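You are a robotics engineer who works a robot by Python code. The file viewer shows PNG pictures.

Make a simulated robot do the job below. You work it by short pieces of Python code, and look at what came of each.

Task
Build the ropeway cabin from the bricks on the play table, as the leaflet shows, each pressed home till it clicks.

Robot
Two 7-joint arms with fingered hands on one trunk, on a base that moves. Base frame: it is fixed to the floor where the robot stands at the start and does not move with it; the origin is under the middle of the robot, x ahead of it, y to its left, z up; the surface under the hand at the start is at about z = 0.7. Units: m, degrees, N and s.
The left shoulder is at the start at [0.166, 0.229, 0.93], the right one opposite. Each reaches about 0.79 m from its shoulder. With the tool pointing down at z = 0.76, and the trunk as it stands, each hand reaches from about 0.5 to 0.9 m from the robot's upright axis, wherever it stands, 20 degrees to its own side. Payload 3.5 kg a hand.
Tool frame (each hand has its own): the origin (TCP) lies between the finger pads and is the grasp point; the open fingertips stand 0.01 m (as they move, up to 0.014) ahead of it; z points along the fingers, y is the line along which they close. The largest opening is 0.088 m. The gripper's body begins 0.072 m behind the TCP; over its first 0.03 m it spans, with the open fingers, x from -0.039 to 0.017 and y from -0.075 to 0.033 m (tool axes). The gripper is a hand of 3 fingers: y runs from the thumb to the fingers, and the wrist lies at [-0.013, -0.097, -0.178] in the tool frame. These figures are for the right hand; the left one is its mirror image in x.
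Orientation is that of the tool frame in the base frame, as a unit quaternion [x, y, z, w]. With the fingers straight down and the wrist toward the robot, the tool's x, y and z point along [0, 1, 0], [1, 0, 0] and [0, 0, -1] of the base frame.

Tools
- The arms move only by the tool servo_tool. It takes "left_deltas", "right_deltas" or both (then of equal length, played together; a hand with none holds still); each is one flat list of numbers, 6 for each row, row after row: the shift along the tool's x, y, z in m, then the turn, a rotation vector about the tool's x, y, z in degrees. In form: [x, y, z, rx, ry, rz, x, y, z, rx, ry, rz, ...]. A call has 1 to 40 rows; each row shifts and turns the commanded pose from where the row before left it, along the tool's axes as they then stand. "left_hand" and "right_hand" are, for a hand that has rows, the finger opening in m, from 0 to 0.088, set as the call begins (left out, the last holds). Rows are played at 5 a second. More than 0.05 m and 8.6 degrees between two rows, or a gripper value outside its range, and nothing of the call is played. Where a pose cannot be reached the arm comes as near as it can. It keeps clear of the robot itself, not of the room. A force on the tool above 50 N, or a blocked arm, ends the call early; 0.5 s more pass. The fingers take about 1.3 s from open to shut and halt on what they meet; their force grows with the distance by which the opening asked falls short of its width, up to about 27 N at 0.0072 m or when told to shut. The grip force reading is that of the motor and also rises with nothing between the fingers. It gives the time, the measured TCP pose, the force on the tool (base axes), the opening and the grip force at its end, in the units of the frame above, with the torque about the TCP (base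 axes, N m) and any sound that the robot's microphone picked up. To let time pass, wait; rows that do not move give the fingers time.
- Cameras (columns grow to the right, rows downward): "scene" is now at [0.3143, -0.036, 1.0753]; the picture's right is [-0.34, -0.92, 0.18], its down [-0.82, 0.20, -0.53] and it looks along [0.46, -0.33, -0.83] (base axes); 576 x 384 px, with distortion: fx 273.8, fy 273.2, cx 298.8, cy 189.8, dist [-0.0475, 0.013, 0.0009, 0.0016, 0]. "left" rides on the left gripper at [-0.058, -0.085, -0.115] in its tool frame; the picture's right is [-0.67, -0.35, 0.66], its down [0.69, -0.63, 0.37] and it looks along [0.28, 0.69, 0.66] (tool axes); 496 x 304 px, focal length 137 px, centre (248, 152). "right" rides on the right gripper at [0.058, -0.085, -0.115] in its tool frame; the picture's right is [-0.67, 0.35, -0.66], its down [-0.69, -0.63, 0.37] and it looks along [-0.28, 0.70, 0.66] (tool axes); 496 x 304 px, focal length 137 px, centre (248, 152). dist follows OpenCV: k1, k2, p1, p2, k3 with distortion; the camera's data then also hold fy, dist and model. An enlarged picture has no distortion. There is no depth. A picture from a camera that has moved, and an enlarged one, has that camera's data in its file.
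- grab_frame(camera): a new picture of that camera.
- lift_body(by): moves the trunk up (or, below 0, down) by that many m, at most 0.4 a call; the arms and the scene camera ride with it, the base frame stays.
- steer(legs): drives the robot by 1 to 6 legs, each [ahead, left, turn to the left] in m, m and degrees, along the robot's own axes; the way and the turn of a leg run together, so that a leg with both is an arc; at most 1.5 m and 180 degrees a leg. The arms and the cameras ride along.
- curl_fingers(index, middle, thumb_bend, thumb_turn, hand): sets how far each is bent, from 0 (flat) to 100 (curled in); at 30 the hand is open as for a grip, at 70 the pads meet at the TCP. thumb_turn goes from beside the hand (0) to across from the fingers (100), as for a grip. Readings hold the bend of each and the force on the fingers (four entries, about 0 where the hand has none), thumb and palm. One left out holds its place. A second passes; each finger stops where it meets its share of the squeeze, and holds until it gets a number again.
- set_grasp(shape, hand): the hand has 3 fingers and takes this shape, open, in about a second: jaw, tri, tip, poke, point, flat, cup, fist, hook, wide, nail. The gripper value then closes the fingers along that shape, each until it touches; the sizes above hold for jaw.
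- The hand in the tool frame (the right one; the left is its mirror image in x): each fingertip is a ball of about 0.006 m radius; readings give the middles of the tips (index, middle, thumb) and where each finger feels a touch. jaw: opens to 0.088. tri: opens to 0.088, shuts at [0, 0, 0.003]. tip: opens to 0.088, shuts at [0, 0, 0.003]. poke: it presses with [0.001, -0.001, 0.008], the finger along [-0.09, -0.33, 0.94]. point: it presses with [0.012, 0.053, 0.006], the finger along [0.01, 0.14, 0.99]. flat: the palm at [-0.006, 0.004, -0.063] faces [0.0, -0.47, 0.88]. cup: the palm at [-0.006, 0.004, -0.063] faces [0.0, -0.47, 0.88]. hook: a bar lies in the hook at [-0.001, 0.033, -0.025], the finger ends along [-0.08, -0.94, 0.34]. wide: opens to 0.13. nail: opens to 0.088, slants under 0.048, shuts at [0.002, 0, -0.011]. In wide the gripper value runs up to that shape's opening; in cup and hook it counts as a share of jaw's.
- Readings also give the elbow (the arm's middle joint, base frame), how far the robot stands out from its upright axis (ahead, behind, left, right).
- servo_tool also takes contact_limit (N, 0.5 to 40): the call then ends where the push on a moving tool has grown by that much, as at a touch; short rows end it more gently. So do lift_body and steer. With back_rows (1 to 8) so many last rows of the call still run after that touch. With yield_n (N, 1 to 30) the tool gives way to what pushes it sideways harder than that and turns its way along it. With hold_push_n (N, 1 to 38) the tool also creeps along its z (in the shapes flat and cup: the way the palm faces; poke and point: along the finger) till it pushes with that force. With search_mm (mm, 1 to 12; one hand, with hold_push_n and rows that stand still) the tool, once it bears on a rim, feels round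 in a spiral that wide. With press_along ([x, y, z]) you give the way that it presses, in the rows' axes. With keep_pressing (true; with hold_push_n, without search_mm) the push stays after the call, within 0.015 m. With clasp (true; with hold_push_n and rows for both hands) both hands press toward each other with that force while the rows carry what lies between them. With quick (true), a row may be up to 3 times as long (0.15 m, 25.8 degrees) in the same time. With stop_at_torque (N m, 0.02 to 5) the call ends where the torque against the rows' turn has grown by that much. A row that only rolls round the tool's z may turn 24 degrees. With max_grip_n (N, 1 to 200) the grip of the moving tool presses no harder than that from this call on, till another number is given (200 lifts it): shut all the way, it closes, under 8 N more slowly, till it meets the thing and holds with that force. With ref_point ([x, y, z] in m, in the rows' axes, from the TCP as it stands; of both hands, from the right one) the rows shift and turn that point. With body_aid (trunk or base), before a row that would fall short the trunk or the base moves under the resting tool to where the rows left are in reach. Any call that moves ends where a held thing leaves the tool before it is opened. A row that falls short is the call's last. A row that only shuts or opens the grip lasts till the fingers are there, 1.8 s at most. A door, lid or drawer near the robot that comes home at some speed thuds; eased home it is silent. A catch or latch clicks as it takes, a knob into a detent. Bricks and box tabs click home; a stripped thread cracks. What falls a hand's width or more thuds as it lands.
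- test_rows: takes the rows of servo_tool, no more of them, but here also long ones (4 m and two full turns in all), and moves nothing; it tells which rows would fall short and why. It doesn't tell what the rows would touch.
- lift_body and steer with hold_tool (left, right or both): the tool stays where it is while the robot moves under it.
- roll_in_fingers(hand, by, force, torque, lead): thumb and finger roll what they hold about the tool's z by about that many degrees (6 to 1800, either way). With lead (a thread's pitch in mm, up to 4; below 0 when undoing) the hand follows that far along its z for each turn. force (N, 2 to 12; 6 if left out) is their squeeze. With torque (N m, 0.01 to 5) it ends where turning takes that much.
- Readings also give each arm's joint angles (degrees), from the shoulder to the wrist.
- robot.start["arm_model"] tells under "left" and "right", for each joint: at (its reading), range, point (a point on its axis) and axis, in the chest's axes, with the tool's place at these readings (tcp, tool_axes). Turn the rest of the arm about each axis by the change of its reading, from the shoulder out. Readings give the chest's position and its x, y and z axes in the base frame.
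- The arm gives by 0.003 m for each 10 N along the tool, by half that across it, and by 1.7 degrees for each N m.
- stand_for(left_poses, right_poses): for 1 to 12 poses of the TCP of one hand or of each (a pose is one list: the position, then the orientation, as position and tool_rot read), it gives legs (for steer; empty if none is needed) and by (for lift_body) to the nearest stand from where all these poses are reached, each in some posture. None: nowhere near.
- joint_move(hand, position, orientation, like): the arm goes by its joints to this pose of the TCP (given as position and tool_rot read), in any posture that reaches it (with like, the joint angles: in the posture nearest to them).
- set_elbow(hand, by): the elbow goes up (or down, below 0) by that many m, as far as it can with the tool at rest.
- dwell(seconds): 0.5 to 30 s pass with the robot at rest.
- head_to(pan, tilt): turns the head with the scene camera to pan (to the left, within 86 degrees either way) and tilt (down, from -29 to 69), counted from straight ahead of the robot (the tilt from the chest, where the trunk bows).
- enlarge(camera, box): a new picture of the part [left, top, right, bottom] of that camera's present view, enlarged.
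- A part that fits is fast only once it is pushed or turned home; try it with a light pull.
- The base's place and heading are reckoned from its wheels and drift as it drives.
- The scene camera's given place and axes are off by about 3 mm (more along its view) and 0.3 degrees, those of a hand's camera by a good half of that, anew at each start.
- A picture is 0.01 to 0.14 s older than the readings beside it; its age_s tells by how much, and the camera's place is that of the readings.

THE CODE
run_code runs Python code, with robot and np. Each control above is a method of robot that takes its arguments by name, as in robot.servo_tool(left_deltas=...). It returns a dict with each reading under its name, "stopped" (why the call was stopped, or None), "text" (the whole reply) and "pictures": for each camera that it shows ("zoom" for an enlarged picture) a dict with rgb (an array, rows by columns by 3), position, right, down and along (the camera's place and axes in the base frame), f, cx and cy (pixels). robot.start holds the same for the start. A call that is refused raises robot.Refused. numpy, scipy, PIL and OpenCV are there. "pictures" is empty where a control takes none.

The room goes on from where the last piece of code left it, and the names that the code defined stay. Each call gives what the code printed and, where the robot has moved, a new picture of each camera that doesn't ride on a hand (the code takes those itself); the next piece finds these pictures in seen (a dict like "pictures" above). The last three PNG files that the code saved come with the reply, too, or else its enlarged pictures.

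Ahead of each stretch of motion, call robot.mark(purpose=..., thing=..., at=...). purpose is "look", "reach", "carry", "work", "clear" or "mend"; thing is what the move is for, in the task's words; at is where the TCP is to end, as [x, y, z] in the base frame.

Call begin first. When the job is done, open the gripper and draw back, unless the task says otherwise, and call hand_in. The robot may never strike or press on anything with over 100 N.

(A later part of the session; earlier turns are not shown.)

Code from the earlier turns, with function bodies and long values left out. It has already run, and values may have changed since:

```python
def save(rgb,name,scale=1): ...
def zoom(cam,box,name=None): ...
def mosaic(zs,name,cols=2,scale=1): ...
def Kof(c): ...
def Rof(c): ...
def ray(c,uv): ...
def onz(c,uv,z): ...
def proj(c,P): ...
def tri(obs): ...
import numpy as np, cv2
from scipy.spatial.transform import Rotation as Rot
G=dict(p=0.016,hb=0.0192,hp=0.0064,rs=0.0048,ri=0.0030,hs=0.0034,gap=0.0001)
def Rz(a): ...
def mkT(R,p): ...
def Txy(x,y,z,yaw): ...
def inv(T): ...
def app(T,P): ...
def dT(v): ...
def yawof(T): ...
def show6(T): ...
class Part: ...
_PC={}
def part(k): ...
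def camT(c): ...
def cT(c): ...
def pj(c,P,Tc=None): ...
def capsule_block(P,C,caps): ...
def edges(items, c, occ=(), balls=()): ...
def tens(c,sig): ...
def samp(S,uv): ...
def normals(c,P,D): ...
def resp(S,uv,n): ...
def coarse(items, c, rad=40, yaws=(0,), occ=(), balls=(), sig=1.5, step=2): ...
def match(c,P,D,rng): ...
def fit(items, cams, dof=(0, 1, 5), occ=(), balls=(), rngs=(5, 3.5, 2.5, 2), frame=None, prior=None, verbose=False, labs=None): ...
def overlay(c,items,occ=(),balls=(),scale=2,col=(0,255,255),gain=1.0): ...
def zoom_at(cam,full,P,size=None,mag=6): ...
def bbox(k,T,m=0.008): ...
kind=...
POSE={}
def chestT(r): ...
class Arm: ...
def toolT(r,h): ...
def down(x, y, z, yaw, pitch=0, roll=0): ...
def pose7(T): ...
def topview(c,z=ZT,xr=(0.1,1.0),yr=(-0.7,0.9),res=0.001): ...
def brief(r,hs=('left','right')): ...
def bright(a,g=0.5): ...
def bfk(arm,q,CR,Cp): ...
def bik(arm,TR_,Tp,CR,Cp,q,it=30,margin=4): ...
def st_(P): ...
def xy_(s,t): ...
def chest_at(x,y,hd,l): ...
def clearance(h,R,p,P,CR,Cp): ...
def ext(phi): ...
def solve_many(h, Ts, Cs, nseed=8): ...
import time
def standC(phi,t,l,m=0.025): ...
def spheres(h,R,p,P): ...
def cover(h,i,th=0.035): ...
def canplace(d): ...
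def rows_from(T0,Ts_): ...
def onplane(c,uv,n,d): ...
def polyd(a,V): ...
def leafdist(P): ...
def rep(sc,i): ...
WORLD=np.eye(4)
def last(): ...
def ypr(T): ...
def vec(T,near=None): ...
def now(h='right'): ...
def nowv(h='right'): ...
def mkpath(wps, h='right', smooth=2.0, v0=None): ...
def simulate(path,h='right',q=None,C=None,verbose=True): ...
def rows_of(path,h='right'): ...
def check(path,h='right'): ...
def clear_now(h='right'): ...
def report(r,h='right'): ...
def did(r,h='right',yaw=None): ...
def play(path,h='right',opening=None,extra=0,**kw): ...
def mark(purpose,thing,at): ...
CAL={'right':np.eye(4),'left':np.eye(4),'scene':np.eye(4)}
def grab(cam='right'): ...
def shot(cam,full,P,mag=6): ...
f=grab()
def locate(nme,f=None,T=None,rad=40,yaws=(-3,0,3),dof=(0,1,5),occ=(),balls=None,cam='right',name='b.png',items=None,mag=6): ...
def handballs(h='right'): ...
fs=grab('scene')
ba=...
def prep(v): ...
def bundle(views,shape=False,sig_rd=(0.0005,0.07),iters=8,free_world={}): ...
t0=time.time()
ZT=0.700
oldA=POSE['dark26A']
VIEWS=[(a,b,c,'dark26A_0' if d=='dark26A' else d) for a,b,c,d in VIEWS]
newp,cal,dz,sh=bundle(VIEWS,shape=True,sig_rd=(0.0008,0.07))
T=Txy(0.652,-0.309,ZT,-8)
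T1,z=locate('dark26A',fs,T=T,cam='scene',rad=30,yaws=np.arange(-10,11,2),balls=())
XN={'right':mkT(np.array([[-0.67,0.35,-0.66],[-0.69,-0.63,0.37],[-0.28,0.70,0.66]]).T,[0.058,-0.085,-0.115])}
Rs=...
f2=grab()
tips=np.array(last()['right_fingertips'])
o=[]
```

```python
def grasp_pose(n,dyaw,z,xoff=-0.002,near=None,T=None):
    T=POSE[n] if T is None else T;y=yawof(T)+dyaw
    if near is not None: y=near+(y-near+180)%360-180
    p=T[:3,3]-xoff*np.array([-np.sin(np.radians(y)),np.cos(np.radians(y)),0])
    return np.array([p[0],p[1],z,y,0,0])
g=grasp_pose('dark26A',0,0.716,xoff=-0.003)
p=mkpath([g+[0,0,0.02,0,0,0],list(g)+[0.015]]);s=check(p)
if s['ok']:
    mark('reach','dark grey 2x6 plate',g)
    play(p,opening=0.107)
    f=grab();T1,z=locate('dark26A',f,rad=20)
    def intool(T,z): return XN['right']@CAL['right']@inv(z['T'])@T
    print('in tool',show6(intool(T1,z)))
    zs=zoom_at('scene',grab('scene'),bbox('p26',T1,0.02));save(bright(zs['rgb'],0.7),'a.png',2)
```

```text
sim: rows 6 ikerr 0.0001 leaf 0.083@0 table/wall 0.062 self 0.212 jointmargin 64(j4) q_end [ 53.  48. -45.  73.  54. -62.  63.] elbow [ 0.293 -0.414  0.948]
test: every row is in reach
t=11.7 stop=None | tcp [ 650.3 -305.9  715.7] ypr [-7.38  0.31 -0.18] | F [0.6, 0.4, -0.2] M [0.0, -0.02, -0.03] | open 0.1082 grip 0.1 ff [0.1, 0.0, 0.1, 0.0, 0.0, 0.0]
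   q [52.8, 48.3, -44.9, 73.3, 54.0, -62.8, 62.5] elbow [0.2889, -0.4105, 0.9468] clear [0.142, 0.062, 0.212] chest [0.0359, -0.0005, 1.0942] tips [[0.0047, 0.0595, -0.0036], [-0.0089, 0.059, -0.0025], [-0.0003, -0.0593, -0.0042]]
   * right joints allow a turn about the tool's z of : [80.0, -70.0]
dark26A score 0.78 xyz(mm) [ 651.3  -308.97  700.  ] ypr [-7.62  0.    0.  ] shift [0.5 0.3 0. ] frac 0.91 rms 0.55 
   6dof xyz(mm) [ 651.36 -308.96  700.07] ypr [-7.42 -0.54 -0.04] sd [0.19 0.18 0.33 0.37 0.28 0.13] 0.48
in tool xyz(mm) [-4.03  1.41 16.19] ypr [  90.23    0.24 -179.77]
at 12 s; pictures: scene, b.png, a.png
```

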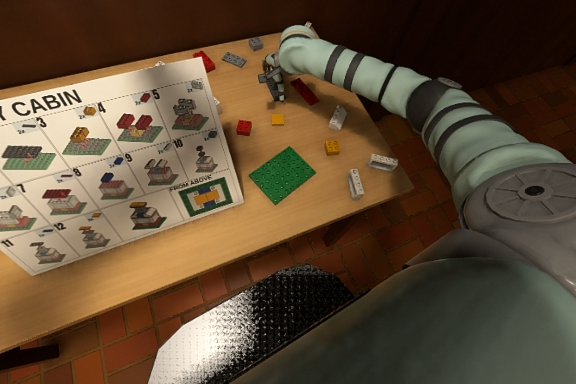

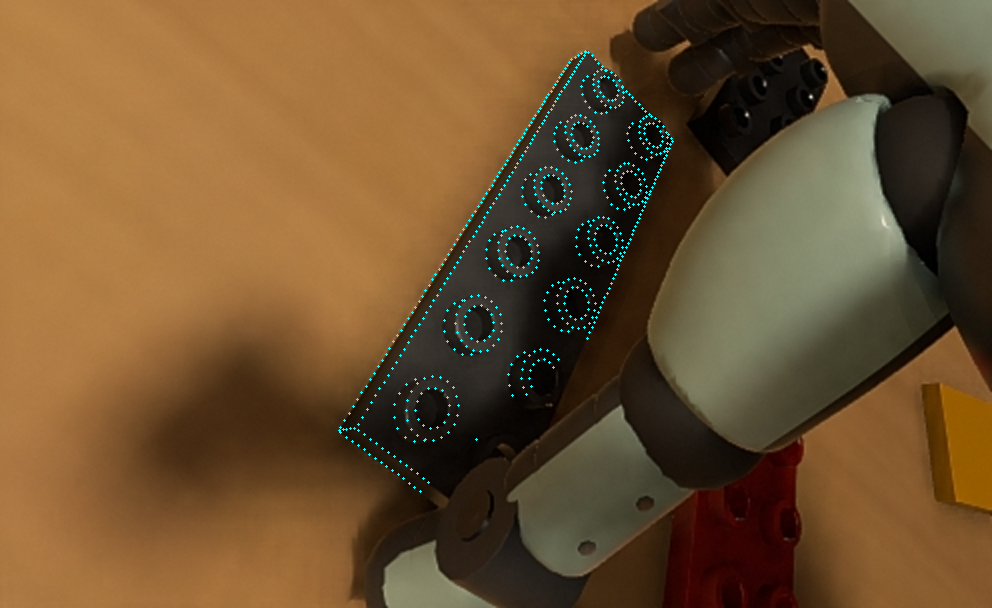

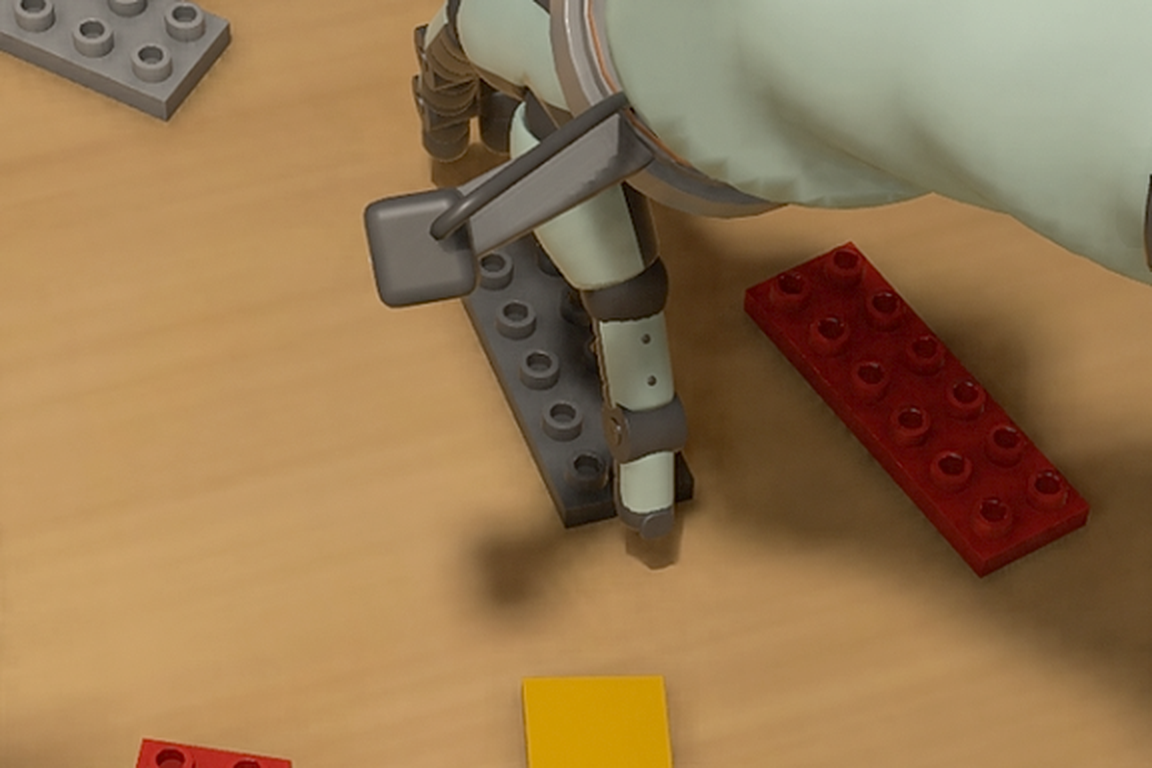

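```python
def rel(rows,h='right',opening=None,**kw):
    # rows in tool axes: mm and degrees
    R=np.array([list(r)+[0]*(6-len(r)) for r in rows],float);R[:,:3]/=1000
    a={h+'_deltas':[float(v) for v in R.ravel()]}
    if opening is not None:a[h+'_hand']=float(opening)
    return did(robot.servo_tool(**a,**kw),h)
mark('reach','dark grey 2x6 plate',[g[0],g[1],0.704])
rel([(-1,1,4),(0,0,3),(0,0,2)]+[(0,0,1)]*8,contact_limit=2.0)
f=grab();T1,z=locate('dark26A',f,rad=20);print('in tool',show6(intool(T1,z)))
```

```text
t=14.0 stop=stopped in row 9 (right hand): the force on the tool changed by as much as was asked; the commanded pose now lies on the row's line, as far along as the tool got | tcp [ 651.8 -306.8  703.8] ypr [-7.38  0.24 -0.1 ] | F [-0.8, -0.1, 0.2] M [-0.03, -0.04, -0.04] | open 0.1079 grip 0.0 ff [0.1, 0.5, 0.0, 0.1, 0.1, 0.1]
   q [52.6, 47.2, -45.2, 71.0, 52.8, -60.6, 61.2] elbow [0.2888, -0.4093, 0.947] clear [0.147, 0.05, 0.209] chest [0.0358, -0.0005, 1.0941] tips [[0.0047, 0.0595, -0.0036], [-0.0098, 0.0594, -0.0017], [-0.0003, -0.0593, -0.0042]]
   * right_touch : [None, [-0.0061, 0.0635, 0.0038], None]
   * right joints allow a turn about the tool's z of : [80.0, -70.0]
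   * stopped in row 9 (right hand) : the force on the tool changed by as much as was asked; the commanded pose now lies on the row's line, as far along as the tool got
dark26A score 0.74 xyz(mm) [ 649.59 -309.63  700.  ] ypr [-7.66  0.    0.  ] shift [-1.2 -0.3  0. ] frac 0.93 rms 0.57 
   6dof xyz(mm) [ 649.43 -309.45  700.38] ypr [-7.52 -0.36 -0.05] sd [0.22 0.19 0.35 0.4  0.31 0.14] 0.47
in tool xyz(mm) [-2.81 -0.72  5.37] ypr [  90.23    0.18 -179.87]
at 14 s; pictures: scene, b.png
```

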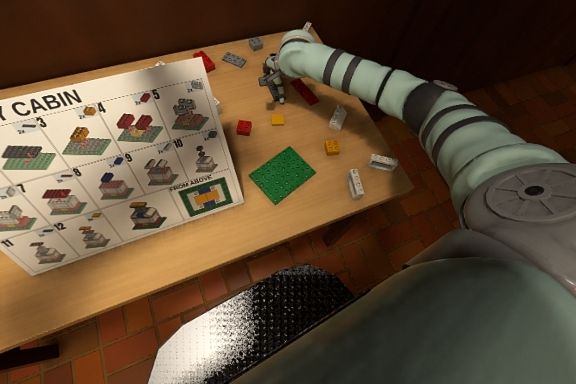

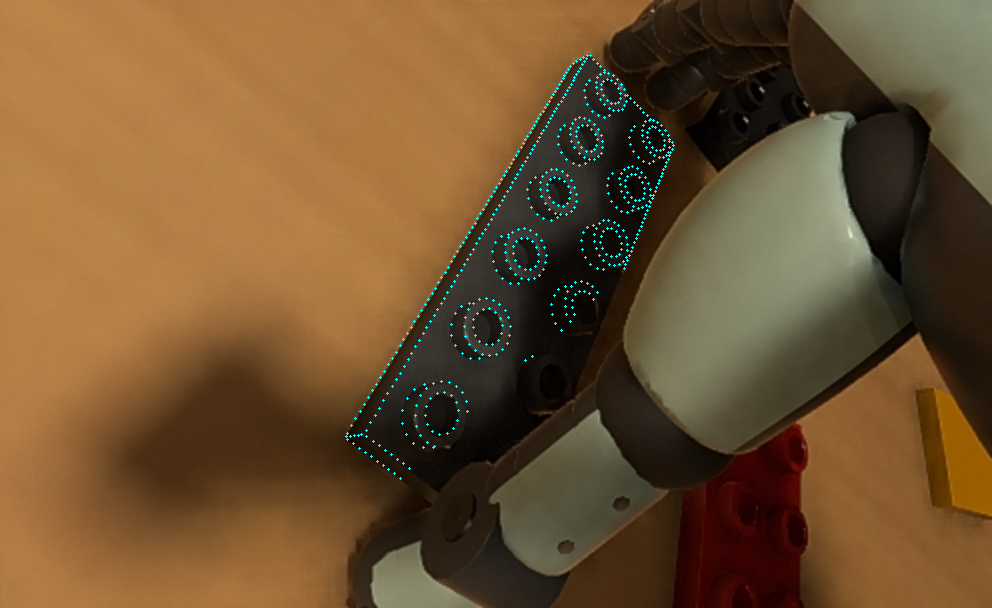

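```python
rel([(0,-0.5,-3)])
rel([(0,0,0)]*2,opening=0.0,max_grip_n=12)
f=grab();T1,z=locate('dark26A',f,rad=12);print('in tool',show6(intool(z['fit6'],z)))
zs=zoom_at('scene',grab('scene'),bbox('p26',T1,0.02));save(bright(zs['rgb'],0.7),'a.png',2)
```

```text
t=14.5 stop=None | tcp [ 651.2 -306.3  705.5] ypr [-7.38  0.31 -0.18] | F [-0.8, 1.3, 0.2] M [0.01, 0.02, 0.02] | open 0.1078 grip 0.0 ff [0.1, 0.0, 0.0, 0.0, 0.1, 0.1]
   q [52.6, 47.4, -45.1, 71.5, 53.1, -61.2, 61.5] elbow [0.2894, -0.4092, 0.946] clear [0.146, 0.052, 0.21] chest [0.0359, -0.0005, 1.0942] tips [[0.0047, 0.0595, -0.0036], [-0.0098, 0.0594, -0.0017], [-0.0003, -0.0593, -0.0042]]
   * right joints allow a turn about the tool's z of : [80.0, -70.0]
t=16.0 stop=None | tcp [ 651.8 -305.2  708.7] ypr [-7.38 -0.25 -0.07] | F [0.6, -0.2, 4.5] M [-0.06, -0.18, -0.01] | open 0.0967 grip 2.6 ff [0.1, 3.7, 0.0, 0.0, 0.0, 0.1]
   q [52.6, 47.5, -45.0, 71.7, 52.6, -60.9, 61.7] elbow [0.2876, -0.4113, 0.9453] clear [0.144, 0.055, 0.21] chest [0.0353, -0.0002, 1.0942] tips [[0.0055, 0.0522, 0.0009], [-0.0086, 0.0512, 0.0019], [0.0006, -0.0556, -0.0022]]
   * left_mean force : [-0.04, -0.18, 0.4]
   * right_mean force : [0.87, 0.09, 2.28]
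   * right_touch : [None, [-0.0079, 0.0532, 0.0071], None]
   * right joints allow a turn about the tool's z of : [80.0, -70.0]
dark26A score 0.70 xyz(mm) [ 649.11 -310.6   700.  ] ypr [-7.76  0.    0.  ] shift [-1.6 -1.3  0. ] frac 0.89 rms 0.61 
   6dof xyz(mm) [ 649.21 -310.55  700.08] ypr [-7.43 -0.91  0.04] sd [0.21 0.19 0.34 0.42 0.31 0.14] 0.46
in tool xyz(mm) [-2.99 -2.75  9.39] ypr [  89.97    0.47 -179.73]
at 16 s; pictures: scene, b.png, a.png
```

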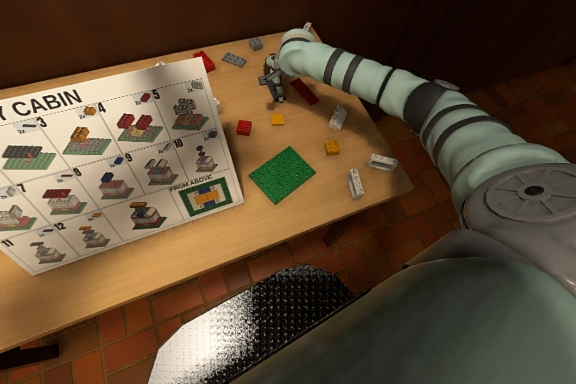

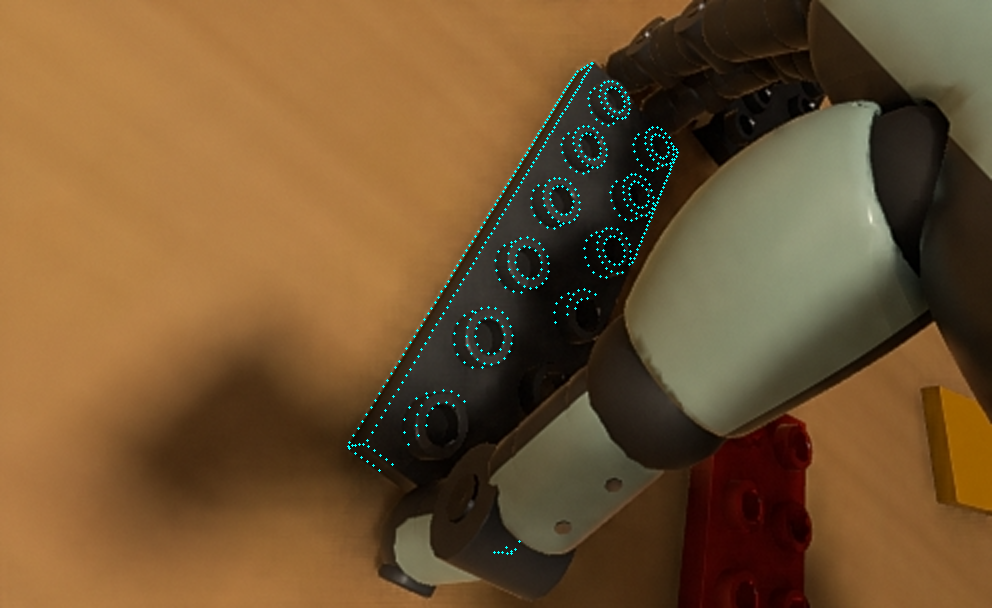

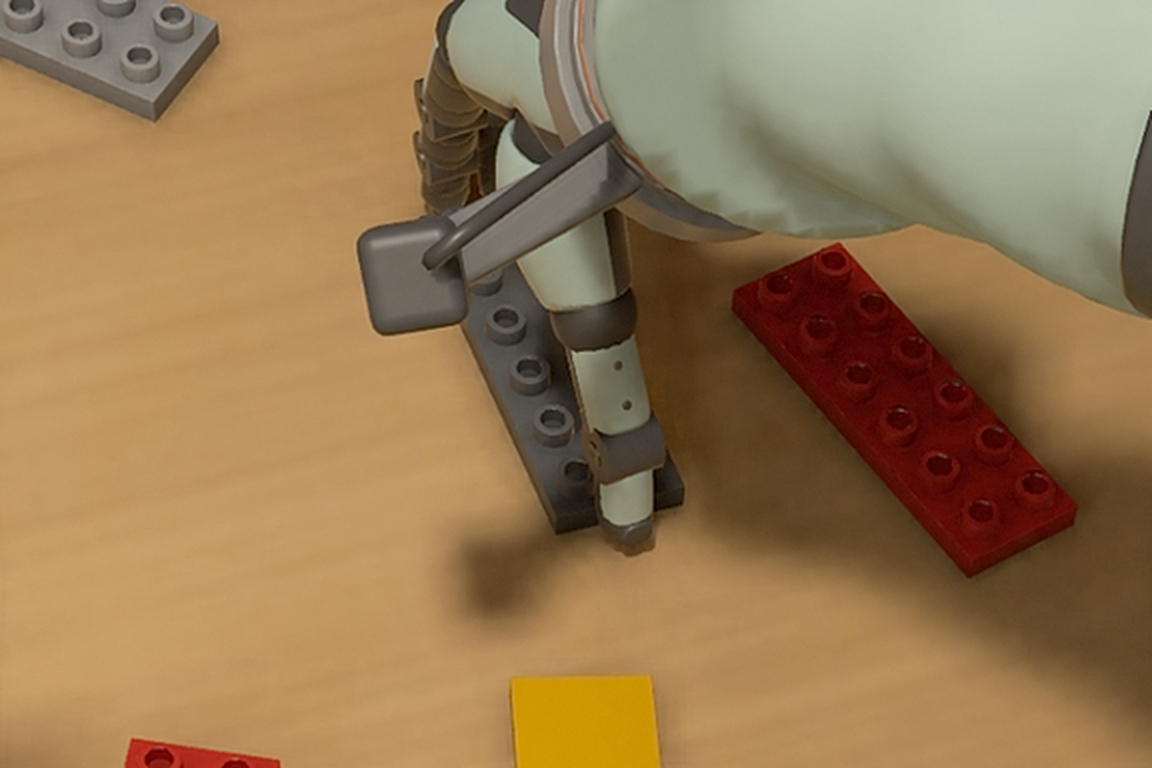

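```python
mark('mend','dark grey 2x6 plate',[g[0],g[1],0.706])
rel([(0,-1.5,0.3,-1.2,0,0),(0,0,0)],opening=0.103)
f=grab();T1,z=locate('dark26A',f,rad=12);print('in tool',show6(intool(T1,z)))
def tipheights(Tin):
    tp=np.array(last()['right_fingertips']);print('tips in part frame (mm)',(app(inv(Tin),tp)*1000).round(1).tolist())
tipheights(intool(T1,z))
```

```text
t=16.8 stop=None | tcp [ 649.1 -307.4  706.1] ypr [-7.46 -0.97  0.06] | F [0.1, -0.1, 0.5] M [0.0, 0.01, -0.02] | open 0.1021 grip 0.1 ff [0.0, 0.0, 0.0, 0.0, 0.1, 0.0]
   q [51.6, 48.0, -44.8, 73.0, 51.4, -60.3, 62.5] elbow [0.2838, -0.4138, 0.9417] clear [0.145, 0.052, 0.211] chest [0.036, -0.0007, 1.0941] tips [[0.0047, 0.0566, -0.0027], [-0.0087, 0.0572, -0.001], [-0.0004, -0.0582, -0.0025]]
   * right joints allow a turn about the tool's z of : [80.0, -70.0]
dark26A score 0.69 xyz(mm) [ 647.93 -309.19  700.  ] ypr [-7.72  0.    0.  ] shift [-2.8  0.1  0. ] frac 0.9 rms 0.68 
   6dof xyz(mm) [ 647.76 -308.9   700.57] ypr [-7.47 -0.57  0.08] sd [0.21 0.18 0.33 0.4  0.29 0.14] 0.51
in tool xyz(mm) [-2.59 -0.86  7.97] ypr [ 90.24  -1.07 179.88]
tips in part frame (mm) [[57.2, 7.5, 11.8], [57.9, -5.9, 10.0], [-57.5, 1.9, 9.4]]
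at 17 s; pictures: scene, b.png
```

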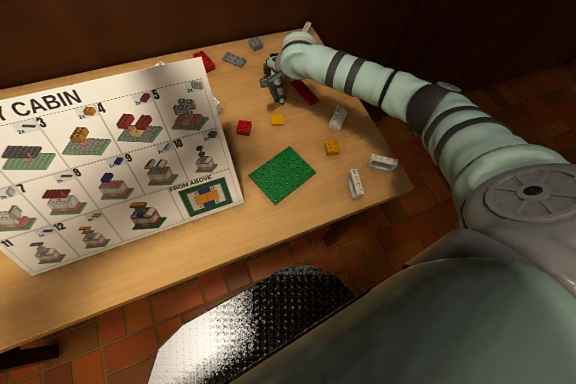

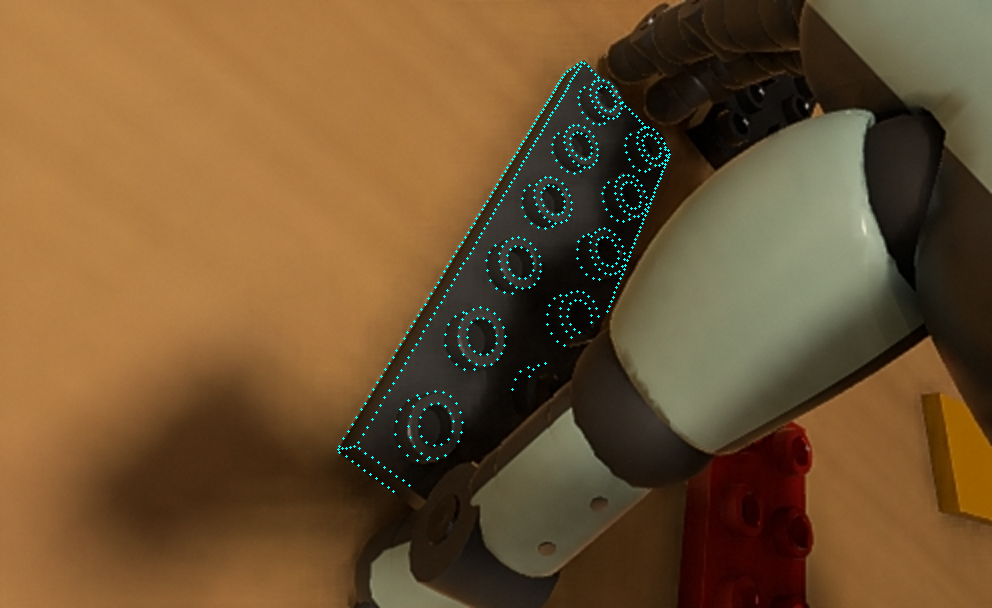

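```python
mark('reach','dark grey 2x6 plate',[g[0],g[1],0.706])
rel([(0,0,0)]*3,opening=0.0,max_grip_n=12)
f=grab();T1,z=locate('dark26A',f,rad=12);print('in tool',show6(intool(z['fit6'],z)));tipheights(intool(z['fit6'],z))
```

```text
t=18.5 stop=None | tcp [ 648.9 -304.4  711.1] ypr [-7.29 -1.05  0.15] | F [-1.2, -0.1, 7.8] M [-0.02, -0.14, 0.05] | open 0.0842 grip 5.5 ff [4.8, 3.0, 0.1, 0.0, 6.2, 0.1]
   q [51.7, 48.1, -44.7, 73.1, 51.6, -60.4, 62.5] elbow [0.2846, -0.4138, 0.9459] clear [0.141, 0.057, 0.211] chest [0.034, -0.001, 1.096] tips [[0.005, 0.0507, 0.0014], [-0.0087, 0.0517, 0.0026], [0.0, -0.0513, 0.0008]]
   * left_mean force : [0.03, 0.18, -0.11]
   * right_mean force : [-0.53, 0.23, 3.07]
   * right_touch : [[0.005, 0.0482, 0.005], [-0.0094, 0.049, 0.0049], [-0.0007, -0.0469, 0.0036]]
   * right joints allow a turn about the tool's z of : [80.0, -70.0]
dark26A score 0.70 xyz(mm) [ 647.78 -308.67  700.  ] ypr [-7.59  0.    0.  ] shift [-3.   0.6  0. ] frac 0.9 rms 0.53 
   6dof xyz(mm) [ 647.75 -308.56  700.22] ypr [-7.41 -0.44  0.01] sd [0.24 0.2  0.37 0.39 0.33 0.14] 0.48
in tool xyz(mm) [-2.69  0.72 11.55] ypr [ 89.91  -0.77 179.86]
tips in part frame (mm) [[49.8, 7.6, 10.8], [50.8, -6.1, 9.6], [-52.2, 2.7, 10.1]]
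at 18 s; pictures: scene, b.png
```

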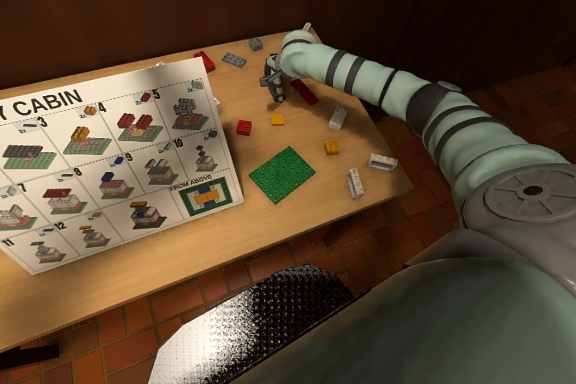

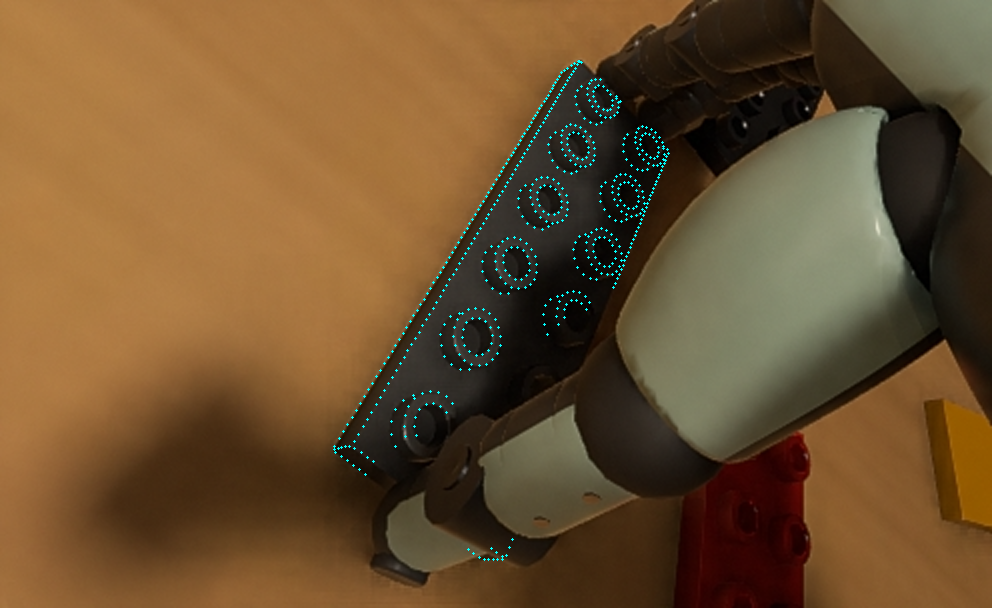

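```python
mark('mend','dark grey 2x6 plate',[g[0],g[1],0.705])
rel([(0,0,0),(-0.3,0,0,0.4,-4.5,0),(0,0,0)],opening=0.100)
f=grab();T1,z=locate('dark26A',f,rad=12);print('in tool',show6(intool(T1,z)));tipheights(intool(T1,z))
```

```text
t=21.3 stop=None | tcp [ 650.4 -307.6  707.6] ypr [-7.33 -0.54 -4.6 ] | F [-0.1, 0.3, -0.6] M [-0.05, -0.01, -0.02] | open 0.0977 grip 0.1 ff [0.0, 0.0, 0.0, 0.0, 0.0, 0.0]
   q [52.9, 46.8, -45.9, 72.8, 49.2, -65.0, 64.4] elbow [0.2895, -0.405, 0.946] clear [0.141, 0.054, 0.209] chest [0.0354, -0.0006, 1.0949] tips [[0.0049, 0.0542, -0.0008], [-0.0095, 0.0564, -0.0005], [-0.0005, -0.0554, -0.0021]]
   * right joints allow a turn about the tool's z of : [80.0, -70.0]
dark26A score 0.61 xyz(mm) [ 647.99 -310.38  700.  ] ypr [-6.8  0.   0. ] shift [-2.8 -1.1  0. ] frac 0.89 rms 0.61 
   6dof xyz(mm) [ 648.05 -310.33  700.13] ypr [-6.51 -0.59 -0.09] sd [0.25 0.25 0.38 0.38 0.32 0.18] 0.52
in tool xyz(mm) [-1.6  -2.07  8.21] ypr [  89.43   -0.6  -175.23]
tips in part frame (mm) [[56.2, 6.7, 9.1], [58.3, -7.7, 10.0], [-53.4, 2.4, 9.6]]
at 21 s; pictures: scene, b.png
```

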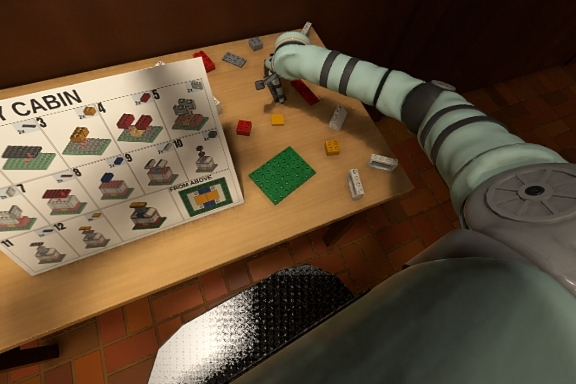

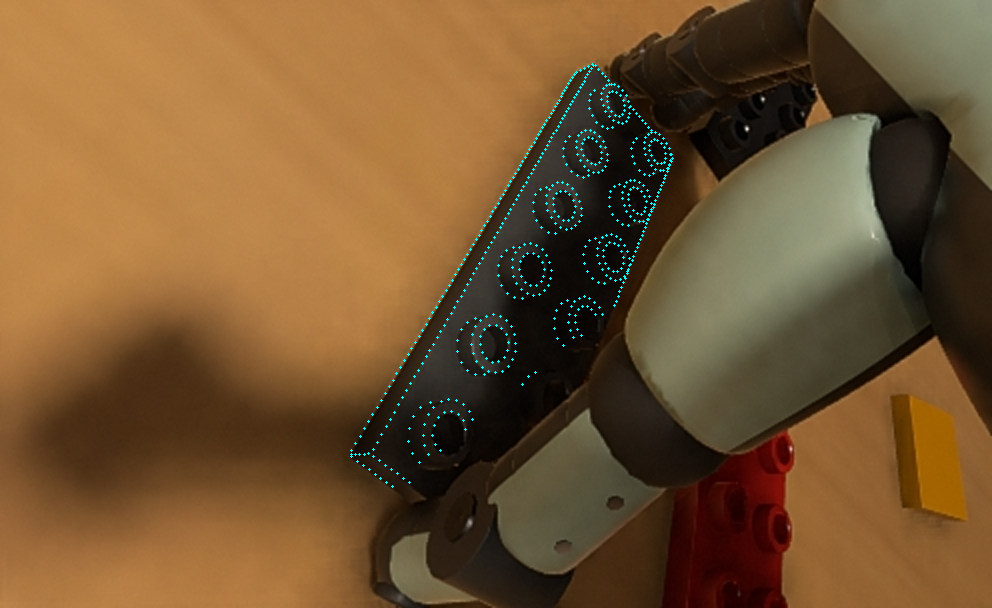

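```python
rel([(0,-1.6,0.3)]+[(0,0,0.7)]*7,contact_limit=3.5)
f=grab();T1,z=locate('dark26A',f,rad=12);print('in tool',show6(intool(T1,z)));tipheights(intool(T1,z))
```

```text
t=23.3 stop=stopped in row 7 (right hand): the force on the tool changed by as much as was asked; the commanded pose now lies on the row's line, as far along as the tool got | tcp [ 648.5 -308.   705.2] ypr [-7.33 -0.7  -4.59] | F [-0.3, -0.1, 0.1] M [0.0, -0.04, 0.02] | open 0.0979 grip 0.1 ff [0.1, 0.6, 0.0, 0.1, 0.0, 0.1]
   q [52.6, 46.7, -45.9, 72.9, 48.8, -64.7, 64.5] elbow [0.2877, -0.4055, 0.9433] clear [0.141, 0.052, 0.208] chest [0.0353, -0.0004, 1.0949] tips [[0.0046, 0.0563, 0.0003], [-0.0095, 0.0564, -0.0005], [-0.0005, -0.0554, -0.0021]]
   * right_touch : [None, [-0.0059, 0.0587, 0.0055], None]
   * right joints allow a turn about the tool's z of : [80.0, -70.0]
   * stopped in row 7 (right hand) : the force on the tool changed by as much as was asked; the commanded pose now lies on the row's line, as far along as the tool got
dark26A score 0.57 xyz(mm) [ 646.21 -310.2   700.  ] ypr [-6.64  0.    0.  ] shift [-4.5 -0.9  0. ] frac 0.88 rms 0.54 
   6dof xyz(mm) [ 646.7  -310.58  699.41] ypr [-6.33 -0.63 -0.09] sd [0.28 0.26 0.4  0.4  0.34 0.19] 0.53
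in tool xyz(mm) [-1.57 -1.85  5.76] ypr [  89.23   -0.63 -175.4 ]
tips in part frame (mm) [[58.2, 5.9, 5.7], [58.1, -8.1, 7.6], [-53.6, 2.4, 7.1]]
at 23 s; pictures: scene, b.png
```

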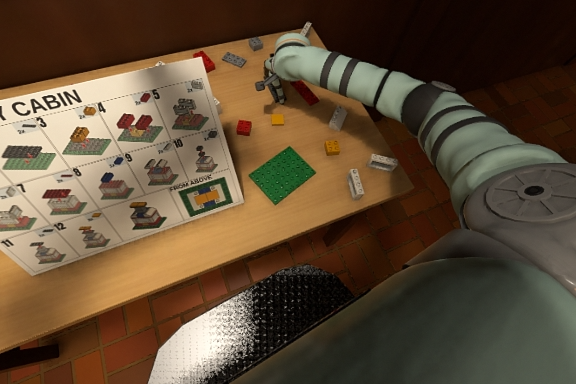

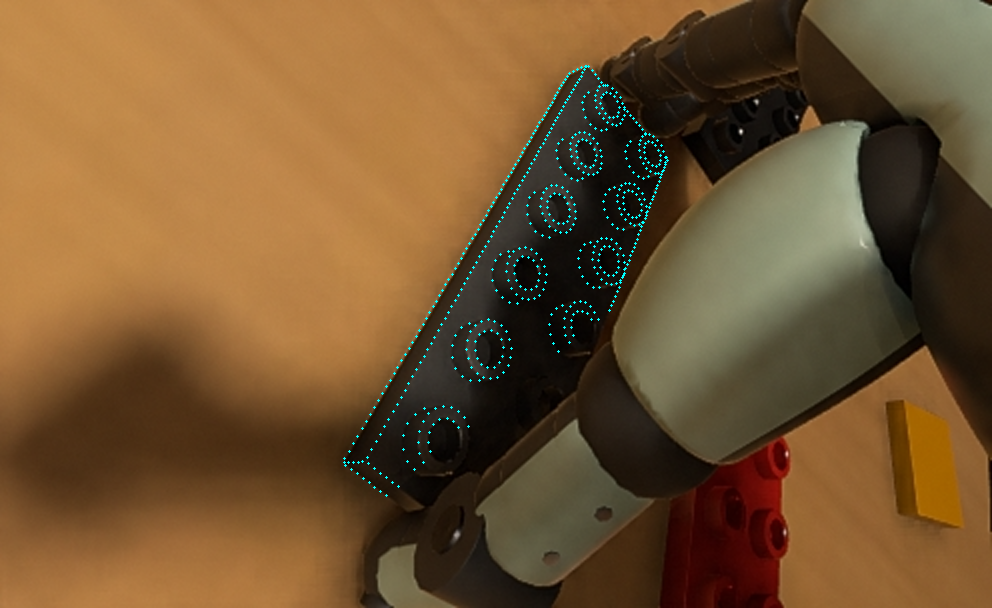

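```python
for cam,rd,z_,n in [v for v in VIEWS if v[0]=='right' and v[3]=='dark26A']:
    it=[('tile',POSE['tileB']),('p26',POSE['red26A'])]
    try:
        M,sc=coarse(it,z_,rad=12,step=1);M2,info=fit([(k,M@T) for k,T in it],[z_],dof=(0,1));M=M2@M
        print(rd['time_s'],'landmark shift',((app(M,POSE['tileB'][:3,3])-POSE['tileB'][:3,3])*1000).round(2),info['n'],'plate',(z_['fit'][:2,3]*1000).round(1),round(yawof(z_['fit']),2),'tcp by cam',((z_['T0']@inv(XN['right']))[:3,3]*1000).round(1),rd['right_position'])
    except Exception as e: print(rd['time_s'],e)
tips=np.array(last()['right_fingertips']);o=[]
for P in (tips[:2],tips[2:]):
    z=zoom_at('right',f,app(camT(f)@inv(XN['right']),P));o.append({'rgb':cv2.resize(bright(z['rgb'],0.55),None,fx=2,fy=2,interpolation=cv2.INTER_CUBIC)})
mosaic(o,'m1.png',cols=2)
```

```text
11.7 landmark shift [0.22 0.53 0.  ] 275 plate [ 651.3 -309. ] -7.62 tcp by cam [ 650.5 -304.7  716.2] [0.6503, -0.3059, 0.7157]
14.0 landmark shift [-1.65 -0.    0.  ] 300 plate [ 649.6 -309.6] -7.66 tcp by cam [ 650.7 -306.9  705.4] [0.6518, -0.3068, 0.7038]
16.0 landmark shift [-0.44 -1.36  0.  ] 321 plate [ 649.1 -310.6] -7.76 tcp by cam [ 652.3 -307.9  709.5] [0.6518, -0.3052, 0.7087]
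16.8 landmark shift [-0.9  -0.27  0.  ] 290 plate [ 647.9 -309.2] -7.72 tcp by cam [ 649.  -306.7  708. ] [0.6491, -0.3074, 0.7061]
18.5 landmark shift [-2.41  0.65  0.  ] 279 plate [ 647.8 -308.7] -7.59 tcp by cam [ 647.1 -305.8  711.8] [0.6489, -0.3044, 0.7111]
21.3 landmark shift [ 0.29 -1.51  0.  ] 361 plate [ 648.  -310.4] -6.8 tcp by cam [ 650.2 -308.4  708.1] [0.6504, -0.3076, 0.7076]
23.3 landmark shift [-1.26 -0.6   0.  ] 347 plate [ 646.2 -310.2] -6.64 tcp by cam [ 648.2 -308.4  705.6] [0.6485, -0.308, 0.7052]
at 23 s; pictures: m1.png
```

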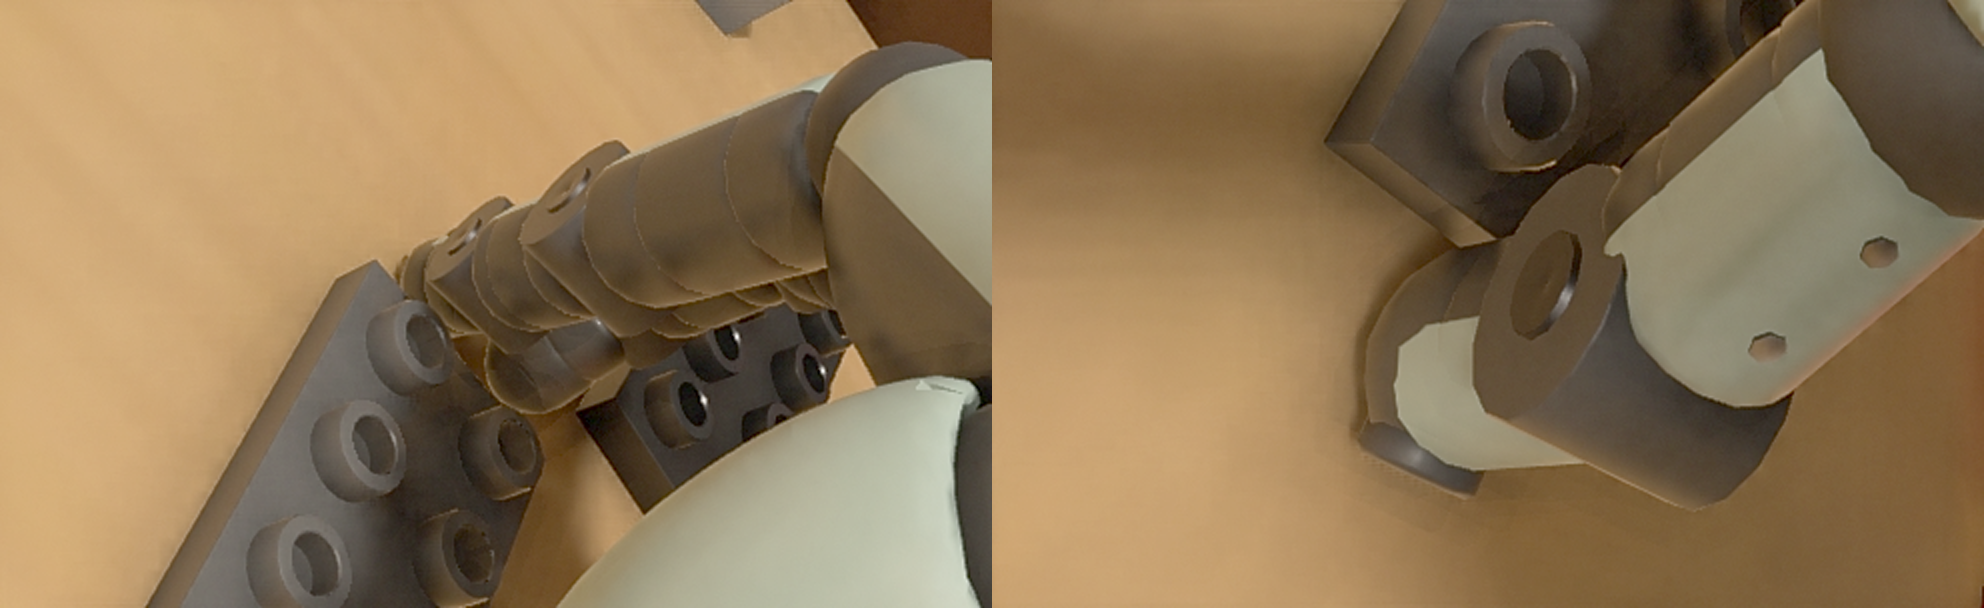

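```python
mark('reach','dark grey 2x6 plate',[g[0],g[1],0.705])
rel([(0,-0.8,-0.6),(0,0,0),(0,0,0)],opening=0.0,max_grip_n=7)
f=grab();T1,z=locate('dark26A',f,rad=12);print('in tool',show6(intool(z['fit6'],z)));tipheights(intool(z['fit6'],z))
```

```text
t=24.4 stop=None | tcp [ 649.2 -305.8  706.9] ypr [-7.5  -0.87 -4.57] | F [-0.3, -0.1, 5.0] M [-0.02, -0.06, -0.04] | open 0.0887 grip 5.6 ff [4.7, 2.2, 0.0, 0.1, 6.3, 0.1]
   q [52.6, 46.9, -45.8, 73.4, 48.7, -65.0, 64.8] elbow [0.2877, -0.4055, 0.9433] clear [0.139, 0.053, 0.209] chest [0.0366, -0.0013, 1.0949] tips [[0.005, 0.0508, 0.0021], [-0.0085, 0.052, 0.0024], [0.0006, -0.0528, 0.0005]]
   * left_mean force : [-0.41, -0.18, 0.0]
   * right_mean force : [1.25, -0.31, 4.25]
   * right_touch : [[0.0047, 0.0471, 0.0018], [-0.0067, 0.0509, 0.0055], [0.0, -0.0485, 0.0013]]
   * right joints allow a turn about the tool's z of : [80.0, -70.0]
dark26A score 0.64 xyz(mm) [ 648.19 -309.58  700.  ] ypr [-6.91  0.    0.  ] shift [-2.6 -0.3  0. ] frac 0.88 rms 0.62 
   6dof xyz(mm) [ 647.95 -309.28  700.52] ypr [-6.73 -0.29 -0.14] sd [0.26 0.25 0.38 0.4  0.33 0.19] 0.52
in tool xyz(mm) [-1.8  -1.44  8.44] ypr [  89.29   -0.52 -175.44]
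tips in part frame (mm) [[52.3, 6.7, 6.3], [53.3, -6.8, 7.1], [-51.4, 3.6, 7.2]]
at 24 s; pictures: scene, b.png
```

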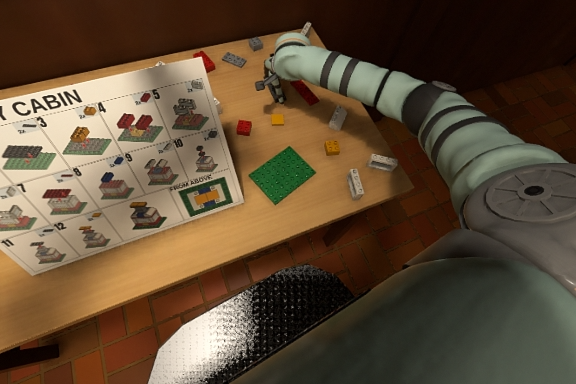

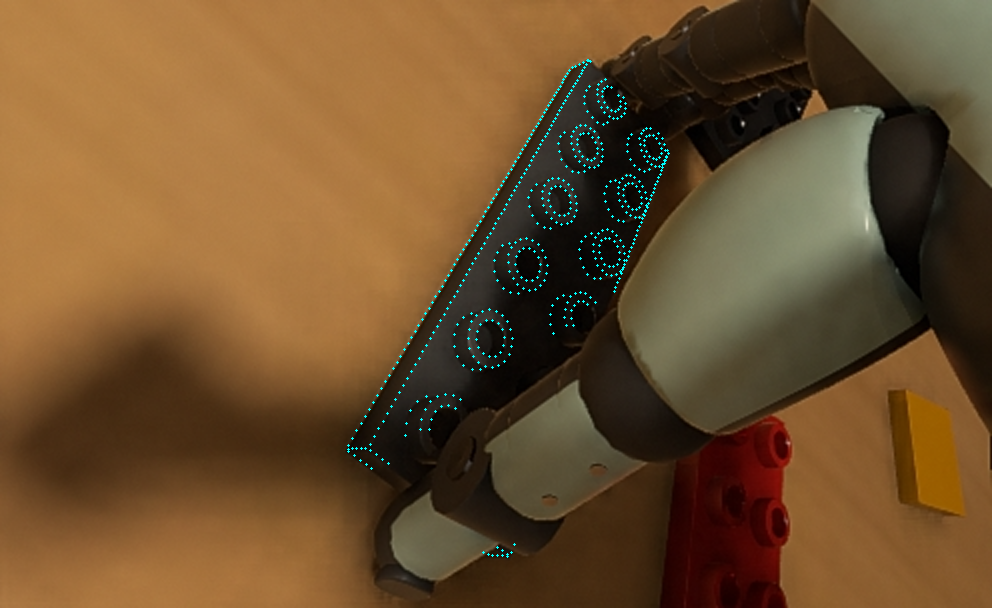

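```python
mark('carry','dark grey 2x6 plate',[g[0],g[1],0.73])
rel([(0,0,-2),(0,0,-4),(0,0,-8),(0,0,-10)])
def camX(): return XN['right']@CAL['right']
def held(k,Tin,f=None,name='b.png',rad=10,occ=(),prior=(.003,.003,.003,.1,.1,.1),quiet=False,zpic=None):
    # pose of the held part in the tool frame, from the hand camera
    f=f or grab();Tt=camT(f)@inv(XN['right']);Tw=inv(WORLD)@Tt
    z=zpic or shot('right',f,bbox(k,Tw@Tin,0.004));b=handballs2(Tw);T=Tw@Tin
    if rad: M,sc=coarse([(k,T)],z,rad=rad,yaws=(-2,0,2),balls=b,occ=occ,step=1);T=M@T
    M,info=fit([(k,T)],[z],dof=range(6),balls=b,occ=occ,prior=prior,rngs=(5,4,3,2.5,2));T=M@T
    Tin=inv(Tw)@T
    if not quiet: print('held',k,show6(Tin),'sd',info['sd'],'frac',info['frac'],'rms',info['rms'])
    if name: save(overlay(z,[(k,T)],occ,b,gain=1.4)['rgb'],name)
    return Tin,z
def handballs2(Tt):
    tips=np.array(last()['right_fingertips']);B=[]
    for tp,root in zip(tips,([0.006,0.045,-0.06],[-0.008,0.045,-0.06],[0.0,-0.03,-0.05])):
        for f in np.linspace(0,1,11): B.append((app(Tt,tp*(1-f)+np.array(root)*f),0.0075+0.007*f))
    return B
TIN,z=held('p26',intool(z['fit6'],z),rad=20)
```

```text
t=25.8 stop=stopped in row 4 (right hand): the held thing left the tool; the commanded pose is now the measured one | tcp [ 647.7 -305.4  726. ] ypr [-7.4  -0.38 -4.6 ] | F [0.4, -0.1, 0.7] M [-0.01, 0.0, 0.04] | open 0.0719 grip 0.1 ff [0.0, 0.0, 0.1, 0.0, 0.0, 0.1]
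   q [53.1, 48.4, -44.7, 76.5, 51.2, -68.7, 65.6] elbow [0.2898, -0.4112, 0.9466] clear [0.132, 0.072, 0.212] chest [0.0363, -0.0008, 1.0949] tips [[0.0053, 0.0405, 0.0033], [-0.009, 0.0403, 0.0044], [0.0003, -0.0396, 0.0031]]
   * right joints allow a turn about the tool's z of : [90.0, -80.0]
   * stopped in row 4 (right hand) : the held thing left the tool; the commanded pose is now the measured one
held p26 xyz(mm) [10.62 -2.97  6.41] ypr [  89.56   -2.48 -173.6 ] sd [0.26 0.27 0.47 0.63 0.56 0.26] frac 0.38 rms 0.83
at 26 s; pictures: scene, b.png
```

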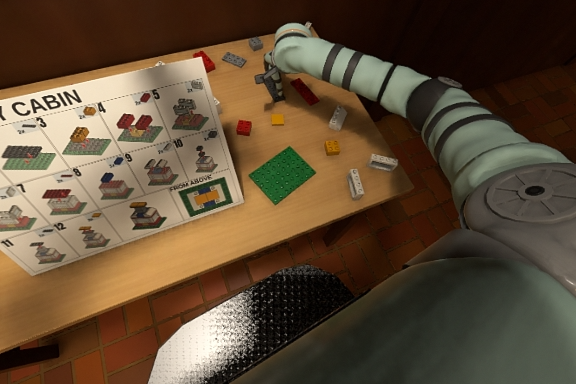

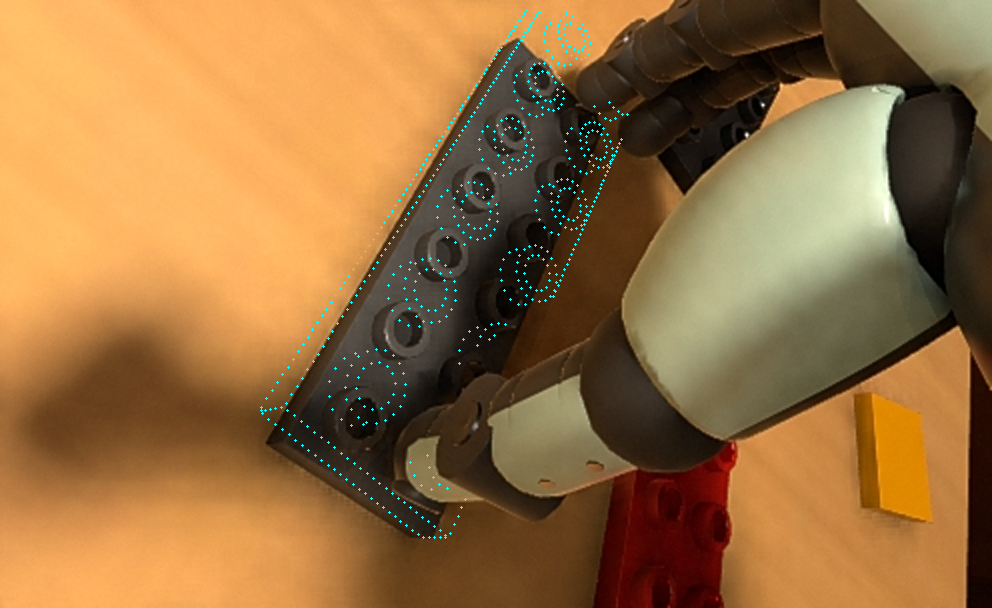

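```python
VIEWS=[v for v in VIEWS if not (v[3]=='dark26A' and v[0]=='right' and v[1]['time_s']>15)]
f=grab();T1,z=locate('dark26A',f,rad=30,name=None);POSE['dark26A']=T1;VIEWS.pop()
v=nowv();mark('mend','dark grey 2x6 plate',v)
did(robot.set_grasp(shape='nail',hand='right'))
g=grasp_pose('dark26A',0,0.730,xoff=0.002)
play(mkpath([g],smooth=1.0),opening=0.034,extra=2,max_grip_n=200)
f=grab();fs=grab('scene')
Tt=camT(f)@inv(XN['right']);tips=np.array(last()['right_fingertips'])
z=zoom_at('right',f,app(Tt,np.vstack([tips+[0,0,0.012],tips-[0,0,0.012]])));save(bright(z['rgb'],0.55),'a.png',2.5)
z=zoom_at('scene',fs,app(Tt,tips));save(bright(z['rgb'],0.55),'b.png',2)
```

```text
dark26A score 0.66 xyz(mm) [ 649.64 -305.48  700.  ] ypr [-4.05  0.    0.  ] shift [-1.1  3.8  0. ] frac 0.81 rms 0.74 
   6dof xyz(mm) [ 649.32 -304.93  701.35] ypr [-3.89 -0.42 -0.45] sd [0.13 0.13 0.25 0.44 0.26 0.14] 0.48
t=28.7 stop=None | tcp [ 647.6 -305.3  726. ] ypr [-7.4  -0.54 -4.59] | F [0.0, -0.4, 0.3] M [0.01, 0.0, 0.01] | open 0.0827 grip 0.1 ff [0.1, 0.0, 0.0, 0.0, 0.0, 0.0]
   q [53.1, 48.4, -44.7, 76.5, 51.2, -68.6, 65.6] elbow [0.2898, -0.4112, 0.9466] clear [0.132, 0.072, 0.212] chest [0.0362, -0.0008, 1.0949] tips [[-0.0004, 0.0458, 0.0034], [-0.0081, -0.004, -0.0382], [0.0005, -0.0493, 0.0014]]
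t=30.0 stop=None | tcp [ 649.4 -307.2  730. ] ypr [-4.13  0.32 -0.01] | F [-1.2, 0.5, -0.1] M [0.0, 0.04, -0.03] | open 0.0320 grip 0.0 ff [0.1, 0.1, 0.0, 0.0, 0.1, 0.0]
   q [52.8, 50.1, -43.6, 75.2, 57.2, -62.8, 57.7] elbow [0.2848, -0.4223, 0.9553] clear [0.14, 0.076, 0.215] chest [0.0362, -0.0009, 1.0949] tips [[0.0019, 0.0158, -0.0141], [-0.0076, -0.0037, -0.0405], [0.0006, -0.0181, -0.0132]]
   * left_mean force : [-0.18, 0.22, -0.21]
   * right_mean force : [-0.04, -0.18, -0.07]
   * right joints allow a turn about the tool's z of : [90.0, -70.0]
at 30 s; pictures: scene, a.png, b.png
```

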